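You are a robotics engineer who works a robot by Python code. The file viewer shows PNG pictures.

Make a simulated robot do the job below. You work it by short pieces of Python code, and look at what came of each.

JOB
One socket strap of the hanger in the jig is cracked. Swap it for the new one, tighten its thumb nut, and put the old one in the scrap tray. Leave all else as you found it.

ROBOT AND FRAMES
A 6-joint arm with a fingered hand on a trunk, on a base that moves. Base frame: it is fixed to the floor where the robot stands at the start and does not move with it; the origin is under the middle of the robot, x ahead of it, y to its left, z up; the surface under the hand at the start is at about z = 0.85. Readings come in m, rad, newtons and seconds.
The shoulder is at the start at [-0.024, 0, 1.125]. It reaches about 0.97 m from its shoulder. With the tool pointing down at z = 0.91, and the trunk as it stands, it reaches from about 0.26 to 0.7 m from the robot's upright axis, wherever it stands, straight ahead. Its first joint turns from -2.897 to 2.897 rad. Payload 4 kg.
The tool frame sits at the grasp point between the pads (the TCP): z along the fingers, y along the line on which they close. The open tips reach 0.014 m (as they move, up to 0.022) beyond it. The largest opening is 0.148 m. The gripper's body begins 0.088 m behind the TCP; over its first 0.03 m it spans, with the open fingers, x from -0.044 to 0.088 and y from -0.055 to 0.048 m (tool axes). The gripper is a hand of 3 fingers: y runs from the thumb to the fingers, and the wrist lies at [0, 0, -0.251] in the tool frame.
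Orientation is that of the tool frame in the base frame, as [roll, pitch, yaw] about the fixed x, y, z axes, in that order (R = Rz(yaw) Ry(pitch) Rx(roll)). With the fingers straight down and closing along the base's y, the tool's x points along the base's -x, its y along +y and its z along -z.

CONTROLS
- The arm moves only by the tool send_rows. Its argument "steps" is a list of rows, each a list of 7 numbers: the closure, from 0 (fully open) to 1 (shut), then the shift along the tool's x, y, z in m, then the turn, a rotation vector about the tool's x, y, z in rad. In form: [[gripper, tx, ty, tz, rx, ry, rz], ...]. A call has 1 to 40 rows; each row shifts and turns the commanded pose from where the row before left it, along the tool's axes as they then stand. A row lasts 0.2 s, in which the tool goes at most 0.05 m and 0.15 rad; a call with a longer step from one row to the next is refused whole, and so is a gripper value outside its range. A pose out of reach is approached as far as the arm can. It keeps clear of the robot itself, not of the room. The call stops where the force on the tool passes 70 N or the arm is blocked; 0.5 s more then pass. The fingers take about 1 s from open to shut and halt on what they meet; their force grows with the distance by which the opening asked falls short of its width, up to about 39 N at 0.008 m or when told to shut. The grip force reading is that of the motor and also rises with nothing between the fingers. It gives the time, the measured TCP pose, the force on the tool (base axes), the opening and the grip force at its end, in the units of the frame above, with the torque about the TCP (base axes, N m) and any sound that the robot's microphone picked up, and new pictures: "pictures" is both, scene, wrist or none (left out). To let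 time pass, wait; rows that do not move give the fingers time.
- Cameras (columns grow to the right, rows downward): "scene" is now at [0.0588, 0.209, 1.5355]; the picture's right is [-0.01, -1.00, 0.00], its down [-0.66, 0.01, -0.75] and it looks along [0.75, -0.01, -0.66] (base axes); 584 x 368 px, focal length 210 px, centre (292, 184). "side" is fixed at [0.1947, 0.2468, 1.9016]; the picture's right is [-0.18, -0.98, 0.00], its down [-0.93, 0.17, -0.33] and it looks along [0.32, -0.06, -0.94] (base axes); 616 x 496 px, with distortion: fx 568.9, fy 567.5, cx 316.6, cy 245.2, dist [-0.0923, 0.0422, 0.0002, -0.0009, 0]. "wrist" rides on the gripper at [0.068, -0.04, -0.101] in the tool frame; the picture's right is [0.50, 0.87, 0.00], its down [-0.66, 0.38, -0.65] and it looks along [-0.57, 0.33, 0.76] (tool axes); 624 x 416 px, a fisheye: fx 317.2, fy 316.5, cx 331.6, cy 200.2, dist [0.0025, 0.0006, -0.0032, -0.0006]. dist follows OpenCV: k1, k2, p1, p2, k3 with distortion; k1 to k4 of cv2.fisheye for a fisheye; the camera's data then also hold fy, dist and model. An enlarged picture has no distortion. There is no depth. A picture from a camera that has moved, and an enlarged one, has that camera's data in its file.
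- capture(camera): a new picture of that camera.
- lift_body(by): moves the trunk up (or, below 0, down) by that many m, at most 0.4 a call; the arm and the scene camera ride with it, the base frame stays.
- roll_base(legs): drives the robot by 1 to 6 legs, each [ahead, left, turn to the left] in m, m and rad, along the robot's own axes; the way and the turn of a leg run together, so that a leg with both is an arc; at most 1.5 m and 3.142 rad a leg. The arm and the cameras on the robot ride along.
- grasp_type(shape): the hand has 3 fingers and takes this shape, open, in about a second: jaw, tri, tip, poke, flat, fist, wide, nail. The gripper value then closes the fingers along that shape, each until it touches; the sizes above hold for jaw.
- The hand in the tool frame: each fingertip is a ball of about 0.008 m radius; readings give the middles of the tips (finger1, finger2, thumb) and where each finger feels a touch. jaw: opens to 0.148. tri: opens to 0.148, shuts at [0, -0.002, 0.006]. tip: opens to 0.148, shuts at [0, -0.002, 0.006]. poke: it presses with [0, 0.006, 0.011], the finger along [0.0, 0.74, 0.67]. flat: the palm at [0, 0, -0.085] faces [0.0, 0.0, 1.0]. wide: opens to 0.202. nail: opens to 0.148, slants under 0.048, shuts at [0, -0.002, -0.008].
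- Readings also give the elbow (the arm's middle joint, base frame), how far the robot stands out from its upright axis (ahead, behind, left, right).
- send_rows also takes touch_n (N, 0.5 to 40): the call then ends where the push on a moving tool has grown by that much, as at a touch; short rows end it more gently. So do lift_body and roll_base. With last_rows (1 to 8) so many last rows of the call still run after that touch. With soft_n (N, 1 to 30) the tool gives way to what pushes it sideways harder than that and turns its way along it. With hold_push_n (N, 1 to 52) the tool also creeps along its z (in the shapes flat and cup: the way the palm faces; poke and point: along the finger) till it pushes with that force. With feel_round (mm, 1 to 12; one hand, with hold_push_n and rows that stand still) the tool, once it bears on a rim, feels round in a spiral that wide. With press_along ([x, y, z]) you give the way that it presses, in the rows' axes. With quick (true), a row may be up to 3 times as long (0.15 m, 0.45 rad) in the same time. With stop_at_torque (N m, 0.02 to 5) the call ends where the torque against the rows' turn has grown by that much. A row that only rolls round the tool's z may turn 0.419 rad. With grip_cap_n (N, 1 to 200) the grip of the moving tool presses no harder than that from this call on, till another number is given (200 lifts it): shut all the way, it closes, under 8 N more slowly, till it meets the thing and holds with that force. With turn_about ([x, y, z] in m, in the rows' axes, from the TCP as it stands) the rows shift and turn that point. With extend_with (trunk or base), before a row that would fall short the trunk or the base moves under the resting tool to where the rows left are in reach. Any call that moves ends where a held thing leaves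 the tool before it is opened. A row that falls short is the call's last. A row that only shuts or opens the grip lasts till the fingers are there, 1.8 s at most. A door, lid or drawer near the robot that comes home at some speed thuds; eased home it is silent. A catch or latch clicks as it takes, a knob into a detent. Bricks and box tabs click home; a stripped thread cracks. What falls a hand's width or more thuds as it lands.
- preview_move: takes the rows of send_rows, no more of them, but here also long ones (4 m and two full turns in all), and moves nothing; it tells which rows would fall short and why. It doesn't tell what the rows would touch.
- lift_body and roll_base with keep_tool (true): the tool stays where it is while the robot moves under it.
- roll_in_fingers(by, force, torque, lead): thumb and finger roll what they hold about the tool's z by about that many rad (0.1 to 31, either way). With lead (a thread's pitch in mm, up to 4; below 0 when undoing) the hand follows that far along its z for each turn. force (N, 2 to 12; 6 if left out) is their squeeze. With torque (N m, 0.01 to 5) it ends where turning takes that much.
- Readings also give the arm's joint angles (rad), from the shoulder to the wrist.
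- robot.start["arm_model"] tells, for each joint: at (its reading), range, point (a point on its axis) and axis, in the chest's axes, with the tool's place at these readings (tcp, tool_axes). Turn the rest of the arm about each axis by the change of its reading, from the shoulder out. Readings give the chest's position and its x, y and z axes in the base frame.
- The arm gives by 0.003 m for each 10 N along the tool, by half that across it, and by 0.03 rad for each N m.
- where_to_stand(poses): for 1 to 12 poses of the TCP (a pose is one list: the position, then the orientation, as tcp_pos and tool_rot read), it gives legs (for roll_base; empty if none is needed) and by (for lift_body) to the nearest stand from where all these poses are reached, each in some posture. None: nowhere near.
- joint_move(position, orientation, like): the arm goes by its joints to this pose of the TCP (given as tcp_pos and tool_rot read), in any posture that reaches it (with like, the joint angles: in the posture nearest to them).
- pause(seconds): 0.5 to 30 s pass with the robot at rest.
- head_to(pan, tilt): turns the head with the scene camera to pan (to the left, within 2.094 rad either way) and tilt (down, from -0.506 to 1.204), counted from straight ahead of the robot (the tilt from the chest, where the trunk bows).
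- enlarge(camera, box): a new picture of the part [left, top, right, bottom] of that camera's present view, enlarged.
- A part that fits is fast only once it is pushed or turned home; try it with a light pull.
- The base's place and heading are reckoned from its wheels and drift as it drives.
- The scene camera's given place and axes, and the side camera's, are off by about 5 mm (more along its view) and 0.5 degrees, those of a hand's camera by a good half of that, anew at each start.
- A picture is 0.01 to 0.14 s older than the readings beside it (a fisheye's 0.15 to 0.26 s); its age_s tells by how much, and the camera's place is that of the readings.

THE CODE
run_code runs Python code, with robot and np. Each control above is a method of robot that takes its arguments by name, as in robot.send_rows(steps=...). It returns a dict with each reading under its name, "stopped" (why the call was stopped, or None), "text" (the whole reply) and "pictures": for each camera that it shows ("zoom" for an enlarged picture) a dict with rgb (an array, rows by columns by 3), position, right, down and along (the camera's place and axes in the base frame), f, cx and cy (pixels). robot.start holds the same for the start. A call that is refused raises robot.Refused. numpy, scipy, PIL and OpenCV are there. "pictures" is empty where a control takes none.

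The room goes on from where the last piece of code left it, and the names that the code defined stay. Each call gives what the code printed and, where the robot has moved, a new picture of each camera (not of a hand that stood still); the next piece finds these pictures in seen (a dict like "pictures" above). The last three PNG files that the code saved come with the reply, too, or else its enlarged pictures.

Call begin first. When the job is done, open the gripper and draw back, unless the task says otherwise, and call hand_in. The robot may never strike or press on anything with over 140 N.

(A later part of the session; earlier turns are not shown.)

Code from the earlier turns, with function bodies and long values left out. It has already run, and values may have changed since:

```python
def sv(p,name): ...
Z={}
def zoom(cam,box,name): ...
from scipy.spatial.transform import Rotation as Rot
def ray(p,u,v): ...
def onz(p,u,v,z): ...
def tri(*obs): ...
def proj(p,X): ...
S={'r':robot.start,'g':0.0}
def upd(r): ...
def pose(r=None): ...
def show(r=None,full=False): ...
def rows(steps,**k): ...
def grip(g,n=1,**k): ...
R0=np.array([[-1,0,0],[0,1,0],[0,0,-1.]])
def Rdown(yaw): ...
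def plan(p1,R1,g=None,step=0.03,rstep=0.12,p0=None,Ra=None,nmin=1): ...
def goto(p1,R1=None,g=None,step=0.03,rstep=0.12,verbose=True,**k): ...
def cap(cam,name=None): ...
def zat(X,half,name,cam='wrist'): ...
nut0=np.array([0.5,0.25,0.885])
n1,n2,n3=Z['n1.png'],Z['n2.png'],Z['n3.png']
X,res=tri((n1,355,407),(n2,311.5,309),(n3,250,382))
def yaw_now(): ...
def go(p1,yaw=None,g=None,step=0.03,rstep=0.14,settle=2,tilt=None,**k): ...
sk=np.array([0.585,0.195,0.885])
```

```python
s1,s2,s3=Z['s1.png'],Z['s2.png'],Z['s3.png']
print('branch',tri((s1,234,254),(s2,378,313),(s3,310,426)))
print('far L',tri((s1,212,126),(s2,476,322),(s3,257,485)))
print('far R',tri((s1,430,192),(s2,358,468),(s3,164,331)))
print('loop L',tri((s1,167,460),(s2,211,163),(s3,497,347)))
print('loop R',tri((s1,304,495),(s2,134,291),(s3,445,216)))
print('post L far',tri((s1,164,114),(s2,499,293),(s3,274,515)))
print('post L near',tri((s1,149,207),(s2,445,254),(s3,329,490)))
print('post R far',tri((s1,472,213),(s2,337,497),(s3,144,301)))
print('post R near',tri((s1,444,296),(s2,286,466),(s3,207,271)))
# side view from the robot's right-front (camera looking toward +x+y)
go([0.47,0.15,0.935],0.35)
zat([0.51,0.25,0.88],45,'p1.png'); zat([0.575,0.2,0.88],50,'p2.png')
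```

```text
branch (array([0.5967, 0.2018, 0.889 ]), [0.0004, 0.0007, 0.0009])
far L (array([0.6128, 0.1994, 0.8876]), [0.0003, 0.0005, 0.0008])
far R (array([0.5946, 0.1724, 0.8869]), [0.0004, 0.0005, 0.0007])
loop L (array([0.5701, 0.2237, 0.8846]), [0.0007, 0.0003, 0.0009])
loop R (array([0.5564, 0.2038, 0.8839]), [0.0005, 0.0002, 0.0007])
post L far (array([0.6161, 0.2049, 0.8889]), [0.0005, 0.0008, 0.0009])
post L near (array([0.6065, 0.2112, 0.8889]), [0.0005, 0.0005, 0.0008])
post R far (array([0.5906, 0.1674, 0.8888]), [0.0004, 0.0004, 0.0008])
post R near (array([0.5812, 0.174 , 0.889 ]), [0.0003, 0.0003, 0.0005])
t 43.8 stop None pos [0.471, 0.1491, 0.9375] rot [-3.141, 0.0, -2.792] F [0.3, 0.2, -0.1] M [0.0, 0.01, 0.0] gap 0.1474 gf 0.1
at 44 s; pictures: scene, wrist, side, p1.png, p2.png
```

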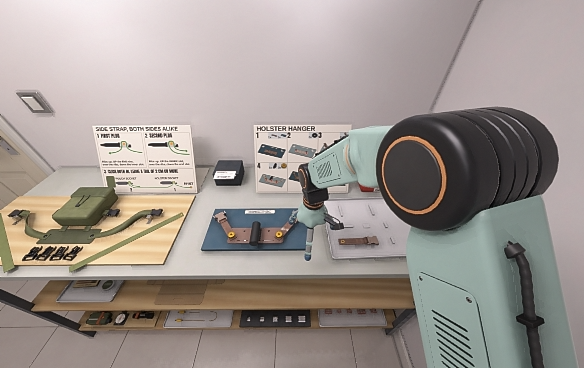

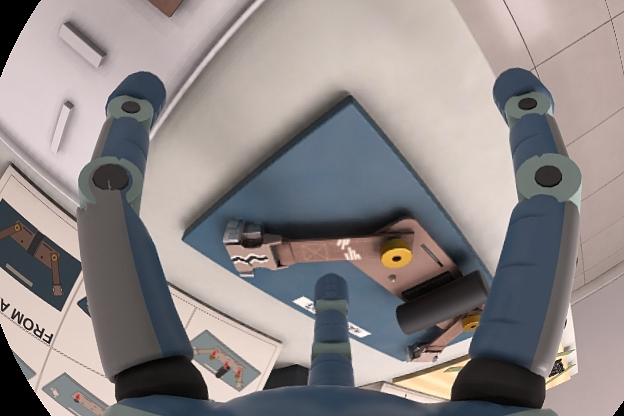

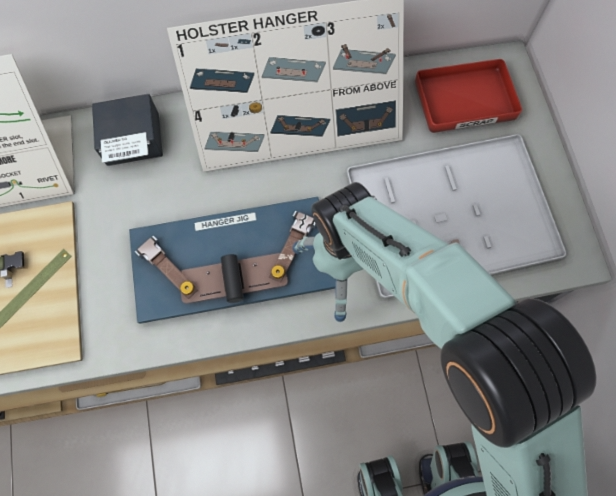

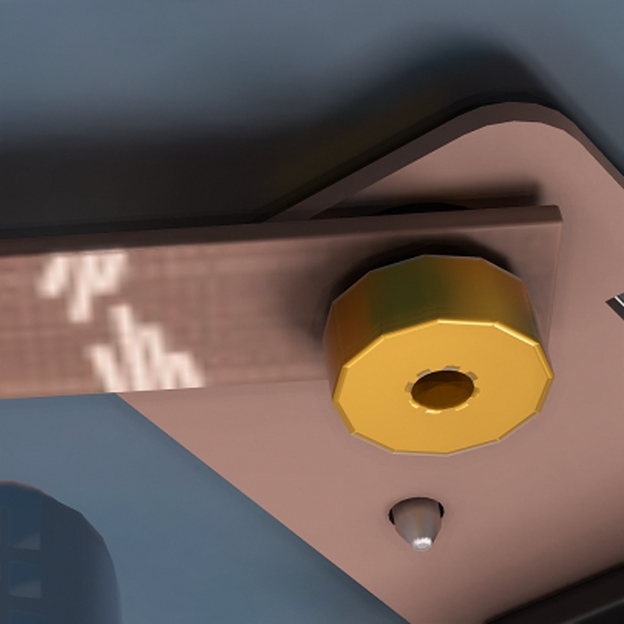

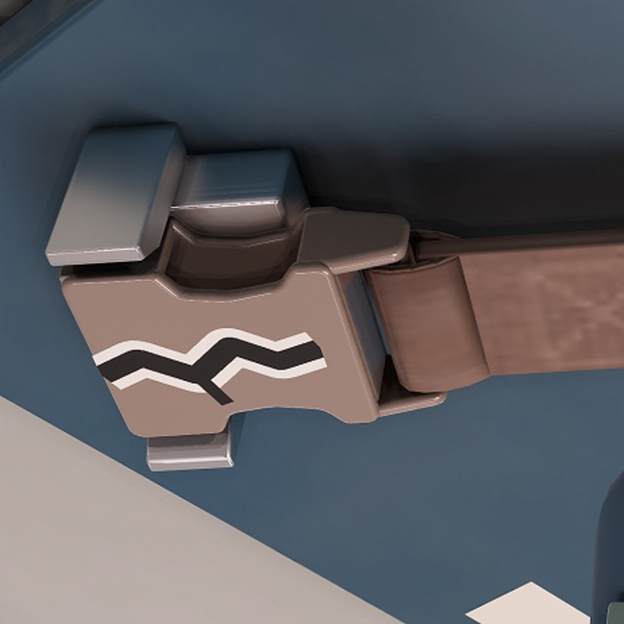

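```python
from scipy.optimize import least_squares
p1,p2=Z['p1.png'],Z['p2.png']
OBS={'nut':[(n1,355,407),(n2,311.5,309),(n3,250,382),(p1,442,388)],
'A':[(n1,418,226),(n2,162,282),(n3,331,449),(p1,561,221)],
'B':[(n1,492,400),(n2,272,112),(n3,148,422)],
'branch':[(s1,234,254),(s2,378,313),(s3,310,426),(p2,227,403)],
'loopL':[(s1,167,460),(s2,211,163),(s3,497,347),(p2,490,376)],
'loopR':[(s1,304,495),(s2,134,291),(s3,445,216),(p2,461,256)],
'pLf':[(s1,164,114),(s2,499,293),(s3,274,515)],
'pLn':[(s1,149,207),(s2,445,254),(s3,329,490)],
'pRf':[(s1,472,213),(s2,337,497),(s3,144,301)],
'pRn':[(s1,444,296),(s2,286,466),(s3,207,271)]}
def corr(p,c):
    t,R=p['tcp']; q=dict(p); dR=R@Rot.from_rotvec(c[3:6]).as_matrix()@R.T
    q['position']=np.array(p['position'])+R@c[:3]
    for k in ('right','down','along'): q[k]=dR@np.array(p[k])
    return q
def resid(c,prior=True):
    out=[]
    for k,ob in OBS.items():
        ob2=[(corr(p,c),u,v) for p,u,v in ob]; X,_=tri(*ob2)
        for p,u,v in ob2:
            o,d=ray(p,u,v); out+=list((np.eye(3)-np.outer(d,d))@(X-o)/0.0003)
    if prior: out+=list(c[:3]/0.002)+list(c[3:]/0.004)
    return np.array(out)
sol=least_squares(resid,np.zeros(6),x_scale=1e-3); CAL=sol.x; print(CAL,np.sqrt(np.mean(resid(CAL,False)**2))*0.3,np.sqrt(np.mean(resid(CAL*0,False)**2))*0.3)
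def T(*ob): return tri(*[(corr(p,CAL),u,v) for p,u,v in ob])
def ON(p,u,v,z): return onz(corr(p,CAL),u,v,z)
for k,ob in OBS.items(): print(k,T(*ob))
ns=np.array([0.493,-0.03,0.857])
go([0.47,0.15,0.97],0.35)
go([0.49,-0.03,0.96],0); zat(ns,130,'w1.png')
go([0.49,-0.03,0.96],-2.1); zat(ns,130,'w2.png')
go([0.49,-0.03,0.96],-4.1); zat(ns,130,'w3.png')
```

```text
[ 0.002   0.0009  0.0006  0.0021 -0.0003  0.0128] 0.32648379192545934 0.5386874468713863
nut (array([0.5007, 0.2576, 0.8912]), [0.0009, 0.0001, 0.0007, 0.0014])
A (array([0.4816, 0.2557, 0.8788]), [0.0008, 0.0003, 0.0007, 0.0013])
B (array([0.4965, 0.2761, 0.8786]), [0.0006, 0.0006, 0.0003])
branch (array([0.5973, 0.2012, 0.8841]), [0.0003, 0.0005, 0.0007, 0.0007])
loopL (array([0.5703, 0.224 , 0.8796]), [0.0005, 0.0001, 0.0004, 0.0006])
loopR (array([0.5561, 0.204 , 0.8792]), [0.0004, 0.0002, 0.0003, 0.0003])
pLf (array([0.617 , 0.2044, 0.8848]), [0.0002, 0.0005, 0.0005])
pLn (array([0.6073, 0.2109, 0.8848]), [0.0002, 0.0003, 0.0003])
pRf (array([0.5906, 0.1666, 0.8847]), [0.0004, 0.0004, 0.0003])
pRn (array([0.5811, 0.1734, 0.8849]), [0.0006, 0.0004, 0.0002])
t 44.6 stop None pos [0.471, 0.1505, 0.9683] rot [-3.141, 0.0, -2.792] F [0.2, -0.1, 0.2] M [-0.02, 0.02, 0.03] gap 0.1474 gf 0.1
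t 46.6 stop None pos [0.4889, -0.0286, 0.9574] rot [-3.141, 0.001, -3.134] F [-0.7, -0.4, -0.8] M [-0.02, 0.02, -0.04] gap 0.1474 gf 0.2
t 50.2 stop None pos [0.4916, -0.031, 0.9621] rot [3.138, 0.002, 1.032] F [-1.1, -0.7, 0.4] M [0.05, -0.03, 0.0] gap 0.1474 gf 0.1
t 53.7 stop None pos [0.4886, -0.0292, 0.9622] rot [3.141, 0.006, -0.953] F [-0.3, -0.4, -1.0] M [0.01, -0.03, 0.03] gap 0.1474 gf 0.1
at 54 s; pictures: scene, wrist, side, w1.png, w2.png, w3.png
```

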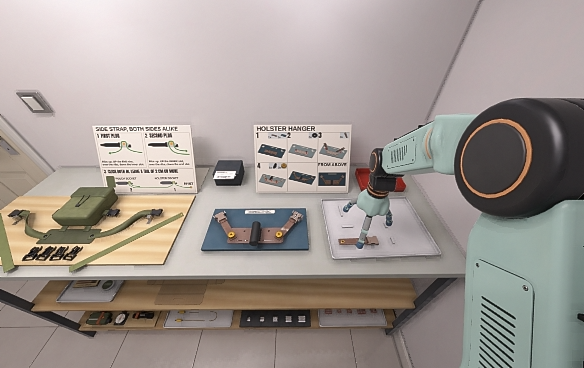

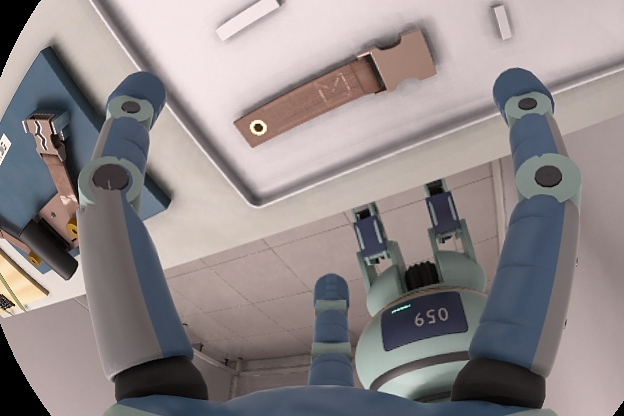

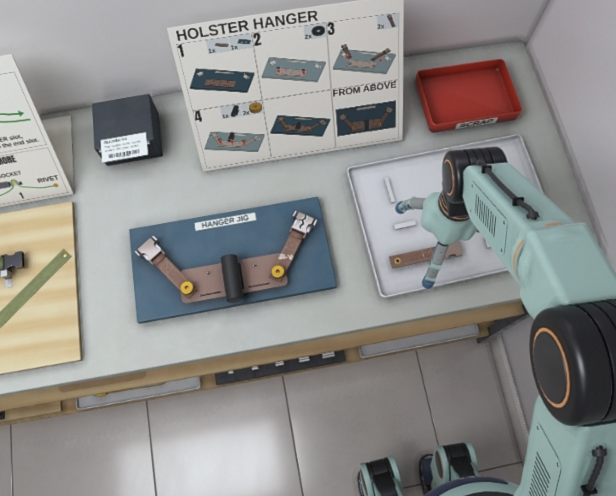

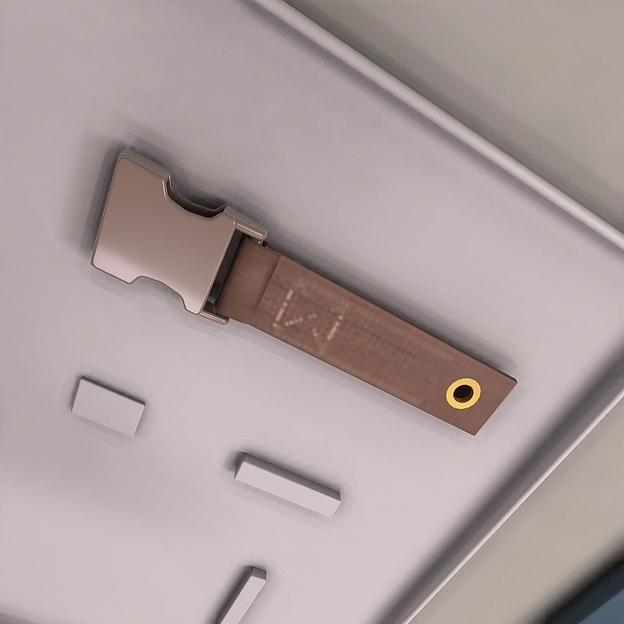

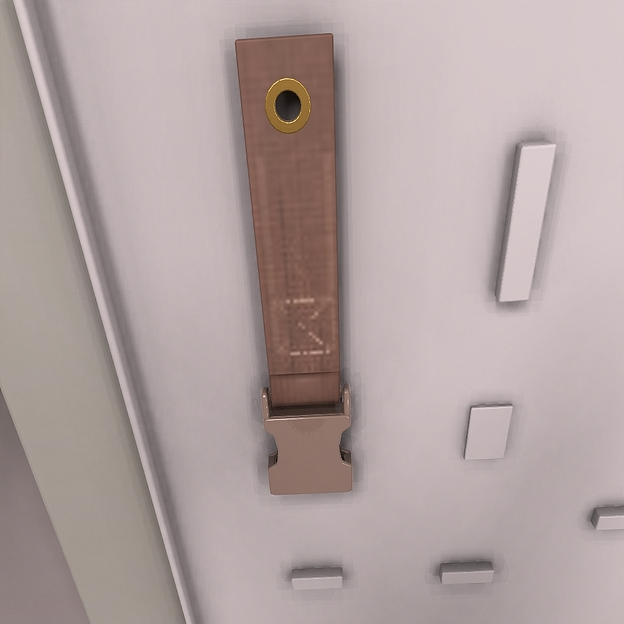

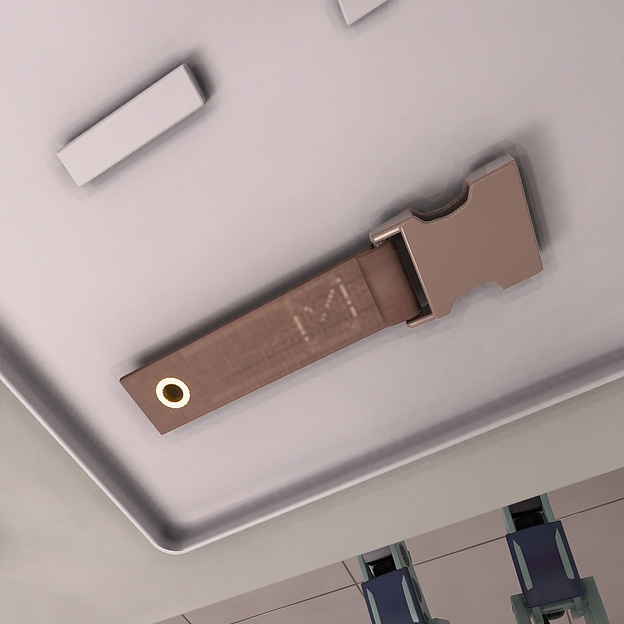

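```python
w1,w2,w3=Z['w1.png'],Z['w2.png'],Z['w3.png']
OBS.update({'eye':[(w1,463.5,393),(w2,288,105.5),(w3,173,393)],
'nA':[(w1,517,380),(w2,236,41),(w3,162,434)],
'nB':[(w1,474,435),(w2,332,35),(w3,120,379)],
'nloopA':[(w1,281,255),(w2,270,373),(w3,386,327)],
'nloopB':[(w1,252,326),(w2,338,373),(w3,356,258)],
'nfarA':[(w1,120,157),(w2,271,493),(w3,542,270)],
'nfarB':[(w1,91,264),(w2,351,490),(w3,516,163)],
'blk1':[(w1,81,380),(w2,465,459)],
'blk2':[(w1,331,517),(w2,555,145),(w3,57,153)],
})
sol=least_squares(resid,np.zeros(6),x_scale=1e-3); CAL=sol.x; print(CAL,np.sqrt(np.mean(resid(CAL,False)**2))*0.3,np.sqrt(np.mean(resid(CAL*0,False)**2))*0.3)
for k,ob in OBS.items(): print(k,T(*ob),tri(*ob))
for n in ['n1','n2','n3','s1','s2','s3','p1','w1','w2','w3']:
    p=Z[n+'.png'];t,R=p['tcp']; print(n,R.T@(p['position']-t),R.T@np.cross(p['right'],p['down']))
```

```text
[0.0016 0.001  0.0005 0.0034 0.0019 0.0127] 0.3211420284463146 0.46399270301942763
nut (array([0.5007, 0.2576, 0.8908]), [0.001, 0.0002, 0.0006, 0.0014]) (array([0.5004, 0.2575, 0.8938]), [0.0017, 0.0004, 0.0006, 0.0019])
A (array([0.4815, 0.2557, 0.8783]), [0.0008, 0.0003, 0.0007, 0.0013]) (array([0.4815, 0.2553, 0.8815]), [0.0016, 0.0002, 0.0004, 0.0017])
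B (array([0.4965, 0.2762, 0.8782]), [0.0006, 0.0006, 0.0002]) (array([0.4963, 0.2757, 0.8824]), [0.0009, 0.001, 0.0002])
branch (array([0.5973, 0.2012, 0.8836]), [0.0003, 0.0005, 0.0007, 0.0007]) (array([0.5966, 0.2017, 0.887 ]), [0.0007, 0.0006, 0.0015, 0.0011])
loopL (array([0.5703, 0.224 , 0.8792]), [0.0005, 0.0002, 0.0004, 0.0006]) (array([0.5697, 0.2239, 0.8826]), [0.001, 0.0006, 0.0013, 0.0011])
loopR (array([0.556 , 0.204 , 0.8788]), [0.0004, 0.0002, 0.0003, 0.0003]) (array([0.5559, 0.2039, 0.8822]), [0.0007, 0.0005, 0.0012, 0.0011])
pLf (array([0.617 , 0.2044, 0.8843]), [0.0001, 0.0006, 0.0005]) (array([0.6161, 0.2049, 0.8889]), [0.0005, 0.0008, 0.0009])
pLn (array([0.6074, 0.2109, 0.8843]), [0.0001, 0.0003, 0.0003]) (array([0.6065, 0.2112, 0.8889]), [0.0005, 0.0005, 0.0008])
pRf (array([0.5906, 0.1665, 0.8842]), [0.0004, 0.0004, 0.0003]) (array([0.5906, 0.1674, 0.8888]), [0.0004, 0.0004, 0.0008])
pRn (array([0.5811, 0.1733, 0.8844]), [0.0006, 0.0004, 0.0002]) (array([0.5812, 0.174 , 0.889 ]), [0.0003, 0.0003, 0.0005])
eye (array([0.4883, 0.0284, 0.86  ]), [0.0006, 0.0006, 0.0004]) (array([0.4876, 0.0273, 0.8649]), [0.0004, 0.0006, 0.0007])
nA (array([0.4752, 0.0425, 0.8588]), [0.0007, 0.0007, 0.0005]) (array([0.4746, 0.0409, 0.8638]), [0.0006, 0.0006, 0.0008])
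nB (array([0.5005, 0.0431, 0.8593]), [0.0007, 0.0006, 0.0005]) (array([0.4994, 0.0417, 0.8643]), [0.0004, 0.0007, 0.0007])
nloopA (array([ 0.4782, -0.0502,  0.86  ]), [0.0003, 0.0003, 0.0003]) (array([ 0.4787, -0.05  ,  0.8649]), [0.0003, 0.0004, 0.0006])
nloopB (array([ 0.5027, -0.0494,  0.8618]), [0.0011, 0.0008, 0.0007]) (array([ 0.5027, -0.0489,  0.8667]), [0.0008, 0.0009, 0.0009])
nfarA (array([ 0.4758, -0.1009,  0.8638]), [0.0002, 0.0003, 0.0004]) (array([ 0.4769, -0.0997,  0.8686]), [0.0004, 0.0006, 0.0008])
nfarB (array([ 0.5081, -0.1002,  0.8641]), [0.0001, 0.0001, 0.0001]) (array([ 0.5085, -0.0985,  0.8689]), [0.0002, 0.0003, 0.0005])
blk1 (array([ 0.5553, -0.0936,  0.8535]), [0.0001, 0.0001]) (array([ 0.5545, -0.0917,  0.8588]), [0.0002, 0.0002])
blk2 (array([0.5646, 0.017 , 0.8571]), [0.0008, 0.0007, 0.0005]) (array([0.5625, 0.0169, 0.8622]), [0.0005, 0.0007, 0.0007])
n1 [ 0.0665 -0.0384 -0.1001] [-0.5659  0.327   0.7568]
n2 [ 0.0691 -0.0386 -0.1004] [-0.5654  0.325   0.7581]
n3 [ 0.0677 -0.0403 -0.101 ] [-0.5646  0.3283  0.7573]
s1 [ 0.0676 -0.04   -0.1022] [-0.5665  0.3275  0.7562]
s2 [ 0.0682 -0.0401 -0.0994] [-0.5677  0.3275  0.7553]
s3 [ 0.068  -0.0387 -0.1017] [-0.5678  0.3286  0.7546]
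p1 [ 0.0685 -0.0391 -0.0992] [-0.5637  0.3291  0.7575]
w1 [ 0.0685 -0.0394 -0.1028] [-0.5673  0.3265  0.7561]
w2 [ 0.0679 -0.0388 -0.1026] [-0.5674  0.3281  0.7553]
w3 [ 0.0692 -0.0391 -0.1008] [-0.5666  0.3264  0.7566]
at 54 s; pictures: none, as the robot has not moved
```

```python
go([0.49,0.10,0.97],-2.0)
CAMT=np.array([0.068,-0.0393,-0.101])
ims=[]
for d in [0,0.001,0.001,0.001,0.002,0.005,-0.005,-0.005,0,0.02,-0.02]:
    r=rows([[0,0,0,d,0,0,0],[0,0,0,0,0,0,0]],pictures='wrist'); p=r['pictures']['wrist']; t,R=pose()
    q=cap('wrist')
    print(d,t,r['tool_rot'],p['position']-R@CAMT,q['position']-R@CAMT,r['joint angles'])
```

```text
t 57.3 stop None pos [0.4908, 0.0982, 0.9693] rot [3.136, 0.0, 1.142] F [-0.8, 0.6, -1.5] M [-0.03, 0.0, 0.0] gap 0.1474 gf 0.0
0 [0.4908 0.0981 0.9692] [3.136, 0.0, 1.141] [0.4907 0.1    0.9685] [0.4907 0.1    0.9685] [-0.197, 0.449, 0.0, 1.707, -0.038, 0.852, 0.653]
0.001 [0.4903 0.0977 0.9683] [3.136, 0.0, 1.141] [0.4891 0.0977 0.9692] [0.4891 0.0977 0.9692] [-0.197, 0.45, 0.0, 1.707, -0.038, 0.848, 0.653]
0.001 [0.4905 0.0987 0.9679] [3.136, 0.0, 1.141] [0.491  0.0987 0.9669] [0.491  0.0987 0.9669] [-0.195, 0.452, 0.0, 1.707, -0.038, 0.848, 0.653]
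0.001 [0.4922 0.0986 0.9669] [3.136, 0.0, 1.141] [0.4899 0.0976 0.9667] [0.4899 0.0976 0.9667] [-0.195, 0.454, 0.0, 1.707, -0.038, 0.846, 0.653]
0.002 [0.4899 0.0989 0.9635] [3.136, 0.0, 1.141] [0.4911 0.0988 0.9633] [0.4911 0.0988 0.9633] [-0.197, 0.459, 0.0, 1.709, -0.038, 0.841, 0.654]
0.005 [0.4889 0.0975 0.9611] [3.136, 0.0, 1.141] [0.4907 0.0999 0.9583] [0.4907 0.0999 0.9583] [-0.197, 0.466, 0.0, 1.712, -0.038, 0.831, 0.654]
-0.005 [0.491  0.098  0.9642] [3.136, -0.002, 1.141] [0.4915 0.1002 0.9644] [0.4915 0.1002 0.9644] [-0.197, 0.457, 0.0, 1.707, -0.038, 0.841, 0.654]
-0.005 [0.4907 0.0982 0.9692] [3.136, 0.0, 1.141] [0.4917 0.0995 0.9688] [0.4917 0.0995 0.9688] [-0.197, 0.452, 0.0, 1.703, -0.038, 0.852, 0.654]
0 [0.4909 0.0982 0.9691] [3.136, 0.0, 1.141] [0.4919 0.0995 0.9687] [0.4919 0.0995 0.9687] [-0.197, 0.452, 0.0, 1.703, -0.038, 0.852, 0.654]
0.02 [0.4909 0.098  0.9476] [3.136, 0.0, 1.141] [0.4911 0.0984 0.9487] [0.4911 0.0984 0.9487] [-0.194, 0.483, 0.0, 1.717, -0.038, 0.808, 0.653]
-0.02 [0.4903 0.0993 0.9679] [3.136, 0.0, 1.141] [0.4914 0.0989 0.9685] [0.4914 0.0989 0.9685] [-0.197, 0.452, 0.0, 1.703, -0.038, 0.852, 0.653]
at 64 s; pictures: scene, wrist, side
```

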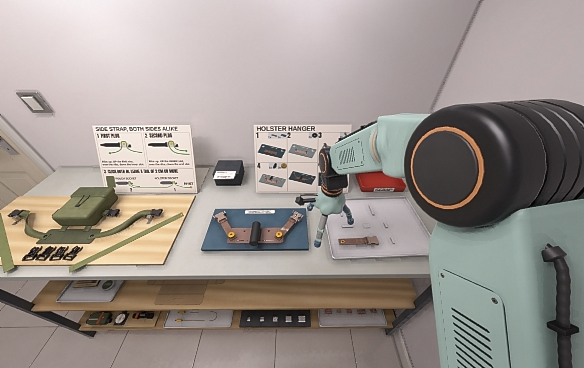

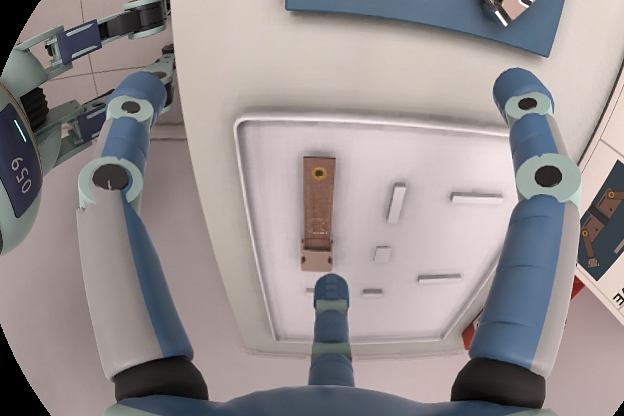

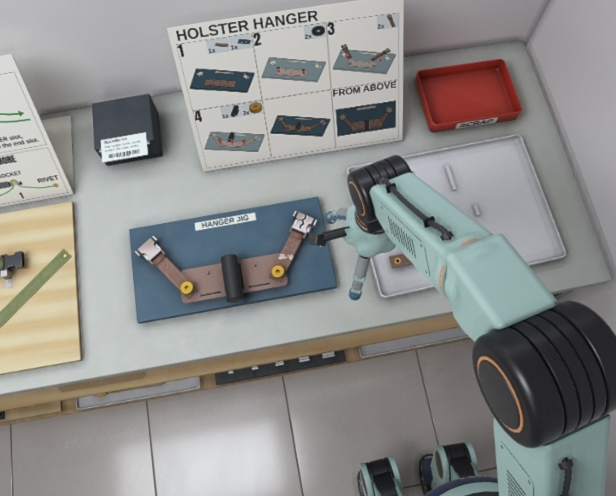

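```python
class E: pass
E.p,E.R=pose(); E.p=np.array([0.4909,0.0988,0.9686]); E.v=0.0004**2; E.last=None
LOG=[]
def fuse(r,reset=False):
    t,R=pose(r); ms=[t]
    if 'wrist' in r['pictures']: ms.append(r['pictures']['wrist']['position']-R@CAMT)
    else: ms.append(cap('wrist')['position']-R@CAMT)
    m=np.mean(ms,0); mv=0.0006**2
    if reset or np.linalg.norm(m-E.p)>0.004:
        if not reset: print('estimate reset, off by',m-E.p)
        E.p=m;E.R=R;E.v=mv;E.last=m;return
    if E.last is not None and np.linalg.norm(m-E.last)<0.0004: return
    k=E.v/(E.v+mv); E.p=E.p+k*(m-E.p); E.v*=(1-k); E.last=m
    E.R=E.R@Rot.from_rotvec(0.4*Rot.from_matrix(E.R.T@R).as_rotvec()).as_matrix()
def rows(steps,**k):
    steps=[[float(x) for x in s] for s in steps]
    r=upd(robot.send_rows(steps=steps,**k)); S['g']=steps[-1][0]
    L=0
    for s in steps:
        E.p=E.p+E.R@np.array(s[1:4]); E.R=E.R@Rot.from_rotvec(s[4:7]).as_matrix(); L+=np.linalg.norm(s[1:4])+0.05*np.linalg.norm(s[4:7])
    E.v+=(0.00008 if L>0 else 0)**2+(0.003*L)**2
    fuse(r,reset=bool(r['stopped']) or 'hold_push_n' in k or 'soft_n' in k)
    return r
def go(p1,yaw=None,g=None,step=0.03,rstep=0.14,settle=2,tilt=None,quiet=False,**k):
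    y0=yaw_now()
    if yaw is None: yaw=S.get('yaw',y0)
    S['yaw']=yaw
    p0,Ra=E.p.copy(),E.R.copy(); p1=np.array(p1,float)
    n=int(np.ceil(max(abs(yaw-y0),1e-6)/2.5)); st=[]
    for i in range(n):
        pb=p0+(p1-p0)/(n-i); Rb=Rdown(y0+(yaw-y0)*(i+1)/n)
        if tilt is not None and i==n-1: Rb=Rot.from_rotvec(tilt).as_matrix()@Rb
        st+=plan(pb,Rb,g,step,rstep,p0=p0,Ra=Ra); p0,Ra=pb,Rb
    st+=[[st[-1][0],0,0,0,0,0,0]]*settle
    for i in range(0,len(st),40):
        r=rows(st[i:i+40],**k)
        if r['stopped']: break
    if not quiet: show(r); print('   est',E.p)
    return r
def rel(d,g=None,step=0.01,settle=2,quiet=False,**k):
    st=plan(E.p+np.array(d,float),E.R,g,step,p0=E.p,Ra=E.R); st+=[[st[-1][0],0,0,0,0,0,0]]*settle
    r=rows(st,**k)
    if not quiet: show(r); print('   est',E.p)
    return r
def zat(X,half,name,cam='wrist'):
    p=cap(cam); u,v=proj(p,X); H,W=p['rgb'].shape[:2]
    box=[max(0,u-half),max(0,v-half),min(W,u+half),min(H,v+half)]
    q=robot.enlarge(camera=cam,box=[int(round(x)) for x in box])['pictures']['zoom']
    sv(q,name); Z[name]=q; q['tcp']=(E.p.copy(),E.R.copy())
    if cam=='wrist': q['raw']=q['position']; q['position']=E.p+E.R@CAMT
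    return q
NUT=np.array([0.5007,0.2574,0.892])
go([NUT[0],NUT[1],0.96],0,g=0.93)
go([NUT[0],NUT[1],0.925],0,g=0.93); print(S['r']['fingertips'])
r=rel([0,0,-0.025],step=0.001,settle=0,touch_n=2.0); print(r['text'])
r=upd(robot.pause(seconds=1)); print(r['text'])
zat(NUT,80,'t1.png')
```

```text
t 67.3 stop None pos [0.5012, 0.2577, 0.9614] rot [-3.141, 0.002, 3.139] F [0.5, -0.4, 0.5] M [-0.02, -0.02, -0.01] gap 0.0091 gf 0.1
   est [0.5009 0.2575 0.9609]
t 68.3 stop None pos [0.4998, 0.2564, 0.925] rot [-3.141, 0.002, 3.137] F [0.6, -0.5, 1.0] M [0.02, -0.04, -0.02] gap 0.0091 gf 0.0
   est [0.5005 0.257  0.9254]
[[0.0115, 0.005, 0.0064], [-0.011, 0.0058, 0.0065], [-0.0001, -0.0126, 0.0064]]
t 72.2 stop stopped in row 17: the force on the tool changed by as much as was asked; the commanded pose now lies on the row's line, as far along as the tool got pos [0.5003, 0.2567, 0.9096] rot [-3.141, 0.002, 3.137] F [0.4, 0.6, 0.5] M [-0.02, 0.02, 0.01] gap 0.0094 gf 0.0
   est [0.501  0.257  0.9093]
time: 72.2
tcp_pos: [0.5003, 0.2567, 0.9096]
tool_rot: [-3.141, 0.002, 3.137]
wrist_force: [0.4, 0.6, 0.5]
moment: [-0.02, 0.02, 0.01]
finger_gap: 0.0094
grasp_force: 0.0
shape: tip
fingertips: [[0.0115, 0.005, 0.0064], [-0.011, 0.0058, 0.0065], [-0.0001, -0.0126, 0.0064]]
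touch: [[0.0087, 0.0067, 0.0147], -, -]
joint angles: [-0.464, 0.691, 0.0, 1.468, -0.08, 0.866, -1.054]
elbow: [0.251, 0.1225, 1.3571]
joints allow a turn about the tool's z of: [4.014, -1.92]
trunk travel left (down, up): [-0.275, 0.042]
robot x, y, heading: [0.0032, -0.0046, -0.002]
stands out: [0.559, 0.278, 0.336, 0.26]
chest position: [-0.0537, -0.0004, 1.1289]
chest axes: [[0.9912, 0.0, -0.1322], [0.0, 1.0, 0.0], [0.1322, 0.0, 0.9912]]
head pan, tilt: [-0.012, 0.728]
stopped in row 17: the force on the tool changed by as much as was asked; the commanded pose now lies on the row's line, as far along as the tool got
time: 73.2
tcp_pos: [0.5004, 0.2567, 0.9095]
tool_rot: [-3.141, 0.002, 3.137]
wrist_force: [-0.4, 0.0, -0.4]
mean force: [-0.25, -0.28, 0.44]
moment: [0.01, 0.02, -0.03]
finger_gap: 0.01
grasp_force: 0.0
shape: tip
fingertips: [[0.0115, 0.0071, 0.0058], [-0.011, 0.0058, 0.0065], [-0.0001, -0.0126, 0.0064]]
joint angles: [-0.464, 0.691, 0.0, 1.468, -0.08, 0.866, -1.052]
elbow: [0.251, 0.1225, 1.3571]
trunk travel left (down, up): [-0.275, 0.042]
robot x, y, heading: [0.0032, -0.0046, -0.002]
stands out: [0.559, 0.278, 0.336, 0.26]
chest position: [-0.0537, -0.0004, 1.1289]
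chest axes: [[0.9912, 0.0, -0.1322], [0.0, 1.0, 0.0], [0.1322, 0.0, 0.9912]]
head pan, tilt: [-0.012, 0.728]
at 73 s; pictures: scene, wrist, side, t1.png
```

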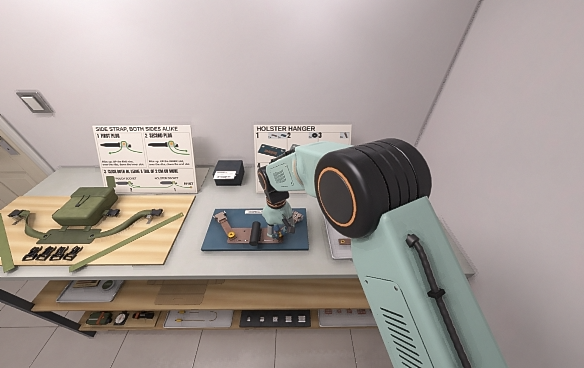

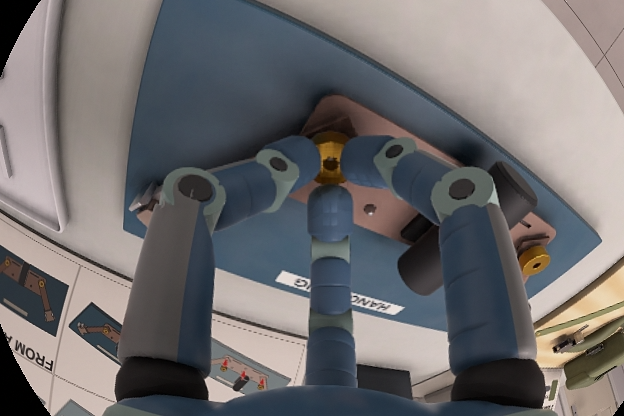

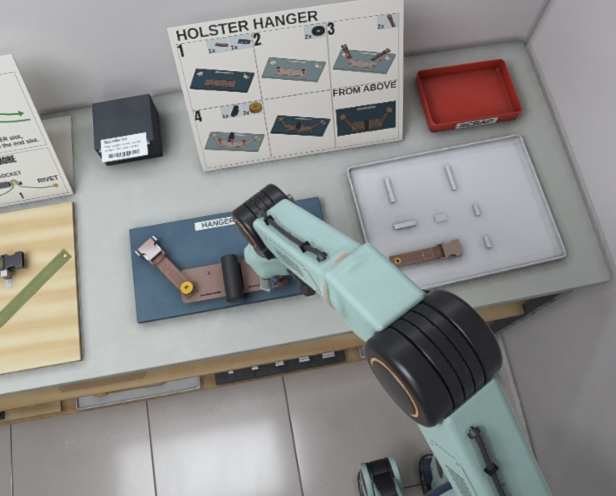

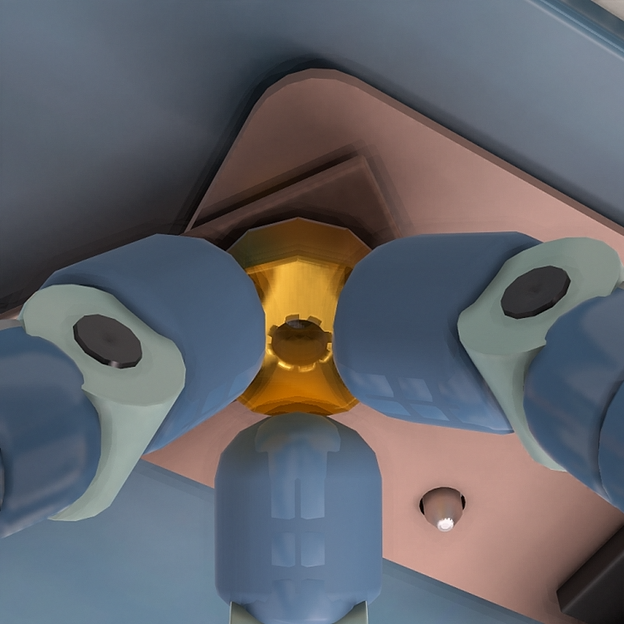

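```python
t1=Z['t1.png']; OBS['nut'].append((t1,301,343))
def resid2(c):
    X,_=tri(*[(corr(p,c),u,v) for p,u,v in OBS['nut']])
    r=resid(c,False)/2
    return np.r_[r,c[:3]/0.002,c[3:]/0.004,(X[2]-0.8946)/0.0005]
sol=least_squares(resid2,np.zeros(6),x_scale=1e-3); CAL=sol.x; print(CAL,np.sqrt(np.mean(resid(CAL,False)**2))*0.3)
P={k:T(*ob)[0] for k,ob in OBS.items()}
for k,ob in OBS.items(): print(k,T(*ob))
print('nut from t1',ON(t1,301,343,0.8946),t1['tcp'][0])
rel([0,0,0.01]); 
grip(0.755,2); print(S['r']['fingertips'])
NUT=P['nut'].copy()
go([NUT[0],NUT[1],0.91],0)
r=rel([0,0,0.8975-E.p[2]],step=0.002,settle=0,touch_n=3.0); print(r['text'])
zat(NUT,80,'t2.png')
```

```text
[ 0.0017  0.0005 -0.0021  0.0007 -0.0003  0.0098] 0.3354086994438111
nut (array([0.5008, 0.2575, 0.8945]), [0.0008, 0.0004, 0.0006, 0.0017, 0.0008])
A (array([0.4815, 0.2557, 0.8818]), [0.0009, 0.0003, 0.0007, 0.0014])
B (array([0.4965, 0.2761, 0.8817]), [0.0006, 0.0007, 0.0002])
branch (array([0.5972, 0.2014, 0.8871]), [0.0003, 0.0004, 0.0008, 0.0006])
loopL (array([0.5702, 0.224 , 0.8827]), [0.0005, 0.0001, 0.0005, 0.0004])
loopR (array([0.556 , 0.204 , 0.8823]), [0.0004, 0.0001, 0.0004, 0.0002])
pLf (array([0.6169, 0.2045, 0.8879]), [0.0001, 0.0006, 0.0005])
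pLn (array([0.6072, 0.211 , 0.8879]), [0.0001, 0.0003, 0.0004])
pRf (array([0.5907, 0.1667, 0.8878]), [0.0003, 0.0004, 0.0003])
pRn (array([0.5811, 0.1734, 0.888 ]), [0.0005, 0.0004, 0.0002])
eye (array([0.4881, 0.0282, 0.8638]), [0.0006, 0.0006, 0.0004])
nA (array([0.4751, 0.0422, 0.8626]), [0.0007, 0.0007, 0.0005])
nB (array([0.5003, 0.0428, 0.8631]), [0.0007, 0.0006, 0.0005])
nloopA (array([ 0.4783, -0.0502,  0.8637]), [0.0003, 0.0004, 0.0003])
nloopB (array([ 0.5027, -0.0493,  0.8655]), [0.0011, 0.0008, 0.0007])
nfarA (array([ 0.476 , -0.1007,  0.8675]), [0.0001, 0.0004, 0.0005])
nfarB (array([ 0.5082, -0.0998,  0.8678]), [0.0002, 0.0002, 0.0002])
blk1 (array([ 0.5551, -0.0932,  0.8575]), [0.0, 0.0])
blk2 (array([0.5641, 0.017 , 0.861 ]), [0.0008, 0.0006, 0.0005])
nut from t1 [0.5015 0.2573 0.8946] [0.501  0.257  0.9093]
t 74.1 stop None pos [0.5005, 0.2579, 0.9191] rot [-3.141, 0.002, 3.137] F [0.6, 0.7, 0.0] M [-0.02, 0.03, 0.0] gap 0.0101 gf 0.0
   est [0.5008 0.2572 0.9192]
[[0.0222, 0.0126, 0.0059], [-0.0215, 0.0127, 0.0054], [0.0001, -0.026, 0.0057]]
t 75.8 stop None pos [0.4991, 0.2574, 0.9106] rot [-3.139, 0.0, -3.138] F [0.5, 1.7, -0.2] M [0.04, -0.03, -0.01] gap 0.0358 gf 0.0
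   est [0.5001 0.2576 0.9101]
t 77.6 stop None pos [0.4997, 0.2584, 0.8971] rot [-3.139, 0.0, -3.138] F [-0.6, -0.4, -0.7] M [0.01, -0.01, 0.01] gap 0.0358 gf 0.0
   est [0.4999 0.2575 0.8974]
time: 77.6
tcp_pos: [0.4997, 0.2584, 0.8971]
tool_rot: [-3.139, 0.0, -3.138]
wrist_force: [-0.6, -0.4, -0.7]
moment: [0.01, -0.01, 0.01]
finger_gap: 0.0358
grasp_force: 0.0
shape: tip
fingertips: [[0.0222, 0.0126, 0.0059], [-0.0215, 0.0127, 0.0054], [0.0001, -0.026, 0.0057]]
joint angles: [-0.464, 0.709, 0.0, 1.473, -0.082, 0.845, -1.059]
elbow: [0.2513, 0.1223, 1.3503]
joints allow a turn about the tool's z of: [4.014, -1.92]
trunk travel left (down, up): [-0.275, 0.042]
robot x, y, heading: [0.0032, -0.0046, -0.002]
stands out: [0.562, 0.278, 0.336, 0.26]
chest position: [-0.0536, -0.0004, 1.1289]
chest axes: [[0.9912, 0.0, -0.1323], [0.0, 1.0, 0.0], [0.1323, 0.0, 0.9912]]
head pan, tilt: [-0.012, 0.728]
at 78 s; pictures: scene, wrist, side, t2.png
```

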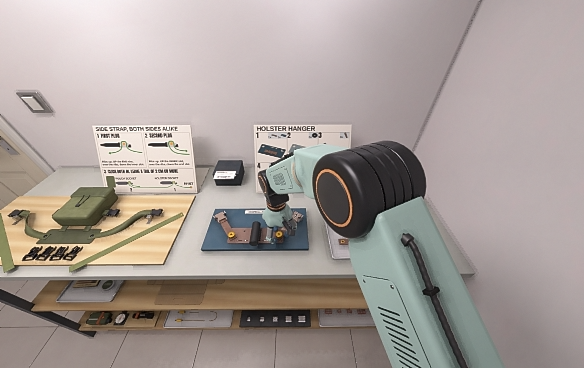

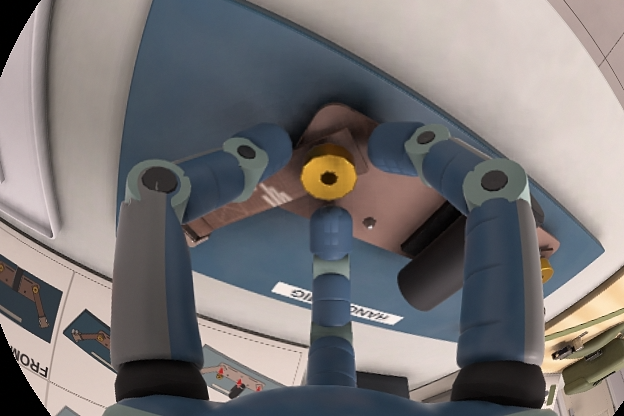

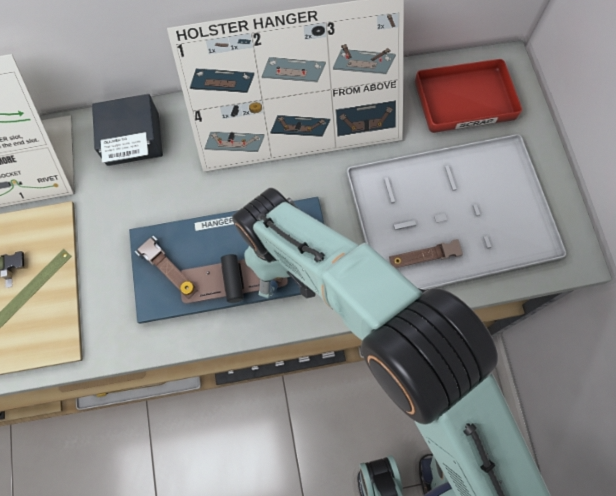

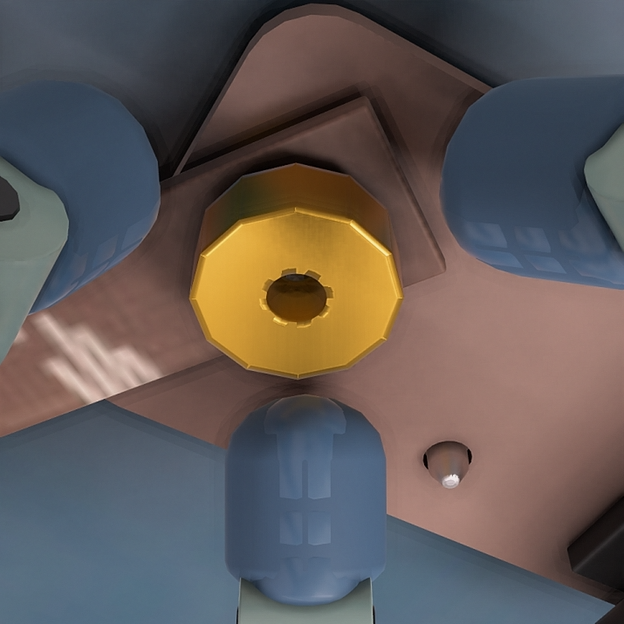

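```python
t2=Z['t2.png']
def intool(p,X): t,R=p['tcp']; return R.T@(X-t)
X=ON(t2,296.5,296,0.8946); print(X,intool(t2,X), np.linalg.norm(ON(t2,190,297,0.8946)-ON(t2,403,297,0.8946)))
d=X-t2['tcp'][0]; d[2]=0; print(d)
rel(d)
r=grip(1.0,4,grip_cap_n=6); print(r['text'])
zat(NUT,80,'t3.png')
```

```text
[0.4999 0.2566 0.8946] [ 0.     -0.0009  0.0028] 0.023991678864436004
[-0.     -0.0009  0.    ]
t 78.3 stop None pos [0.4995, 0.2569, 0.8989] rot [-3.139, 0.0, -3.138] F [0.1, 0.1, -0.2] M [-0.03, 0.0, 0.0] gap 0.0358 gf 0.1
   est [0.4998 0.2567 0.8976]
time: 80.1
tcp_pos: [0.4995, 0.2564, 0.8988]
tool_rot: [-3.139, 0.0, -3.138]
wrist_force: [0.1, -2.2, -0.5]
mean force: [0.07, -0.85, 0.16]
moment: [-0.03, 0.02, -0.04]
finger_gap: 0.0168
grasp_force: 6.5
shape: tip
fingertips: [[0.0152, 0.0093, 0.0057], [-0.0153, 0.0097, 0.0056], [0.0004, -0.0156, 0.0064]]
touch: [[0.0099, 0.0056, 0.0062], [-0.0097, 0.0069, 0.0055], [0.0001, -0.0102, 0.0059]]
joint angles: [-0.463, 0.707, 0.0, 1.475, -0.082, 0.843, -1.061]
elbow: [0.2524, 0.1209, 1.3545]
joints allow a turn about the tool's z of: [4.014, -1.92]
trunk travel left (down, up): [-0.275, 0.042]
robot x, y, heading: [0.0032, -0.0046, -0.002]
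stands out: [0.559, 0.278, 0.335, 0.26]
chest position: [-0.0536, -0.0006, 1.1289]
chest axes: [[0.9912, 0.0, -0.1323], [0.0, 1.0, 0.0002], [0.1323, -0.0002, 0.9912]]
head pan, tilt: [-0.012, 0.728]
at 80 s; pictures: scene, wrist, side, t3.png
```

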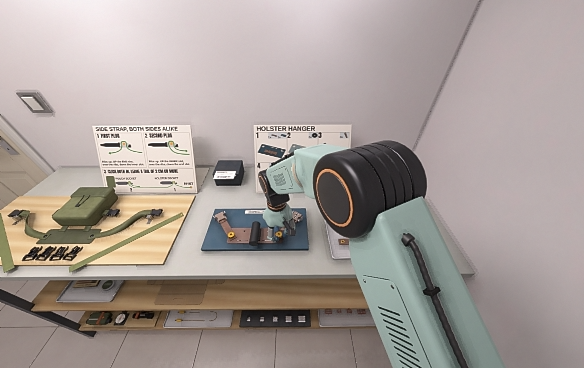

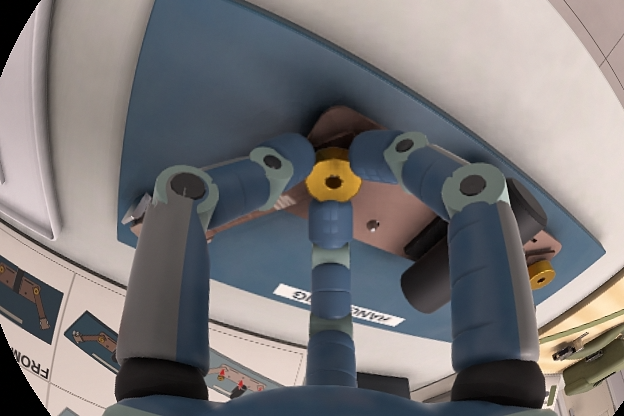

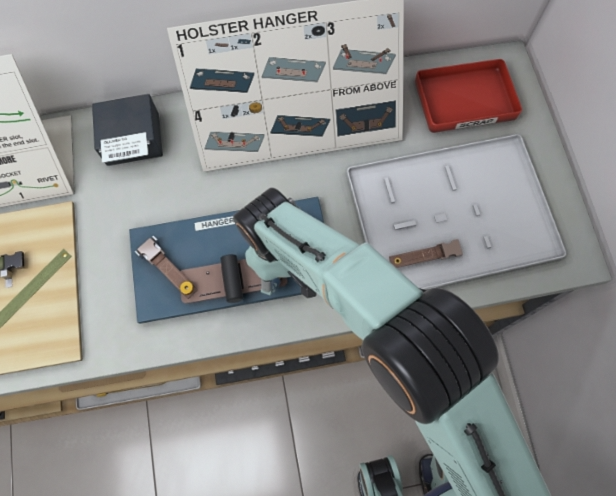

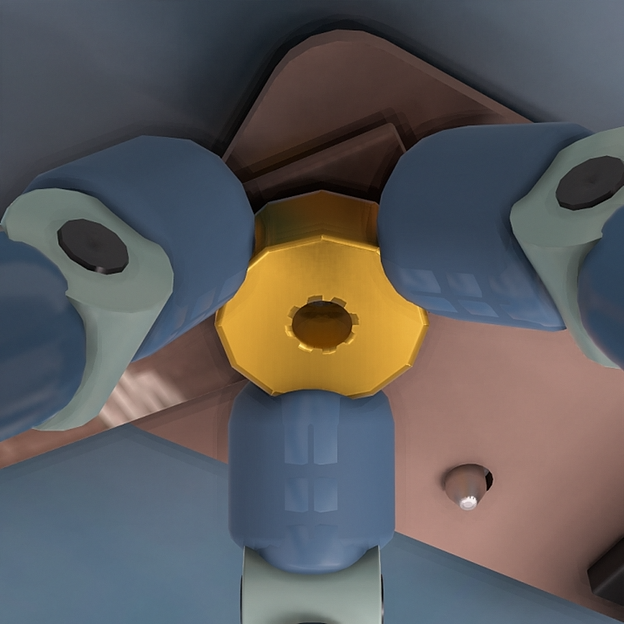

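```python
t3=Z['t3.png']
X=ON(t3,322.5,324.5,0.8946); print(X,intool(t3,X), np.linalg.norm(ON(t3,215,325,0.8946)-ON(t3,430,325,0.8946)))
print(ON(t2,450,481,0.887),ON(t3,468,503,0.887),t2['cx'],t2['cy'],t3['cx'],t3['cy'],t2['f'])
r=upd(robot.pause(seconds=1.0)); print(r['mean force'] if 'mean force' in r else r['text'])
r=upd(robot.roll_in_fingers(by=-6.28,force=8,lead=-0.8)); print(r['text']); fuse(r,True)
zat(NUT,80,'t4.png')
```

```text
[0.5011 0.259  0.8946] [-0.0013  0.0023  0.0031] 0.02461337628085657
[0.5222 0.2933 0.887 ] [0.5234 0.2953 0.887 ] 306.3 377.3 314.2 389.5 1172.7
[0.11, -1.94, -0.04]
time: 135.4
tcp_pos: [0.5068, 0.2769, 0.9036]
tool_rot: [-3.136, -0.01, 0.453]
wrist_force: [3.7, 20.3, 3.5]
mean force: [3.05, 13.18, -1.05]
moment: [0.12, 0.01, -0.13]
finger_gap: 0.0263
grasp_force: 0.0
shape: tip
fingertips: [[0.0184, 0.011, 0.0063], [-0.014, 0.0073, 0.0039], [0.0005, -0.0208, 0.006]]
touch: [-, [-0.0185, 0.0136, 0.0093], -]
joint angles: [-0.482, 0.728, 0.0, 1.417, -0.07, 0.869, 1.639]
elbow: [0.252, 0.1288, 1.3455]
trunk travel left (down, up): [-0.275, 0.042]
robot x, y, heading: [0.0032, -0.0046, -0.002]
stands out: [0.574, 0.278, 0.368, 0.26]
chest position: [-0.0534, 0.0012, 1.1304]
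chest axes: [[0.9912, 0.0, -0.1323], [-0.0002, 1.0, -0.0017], [0.1323, 0.0017, 0.9912]]
head pan, tilt: [-0.012, 0.728]
fingers rolled: -3.508
strokes: 7
stopped: it turns too hard, or the strokes slip, at about 0.26 N m
at 136 s; pictures: scene, wrist, side, t4.png
```

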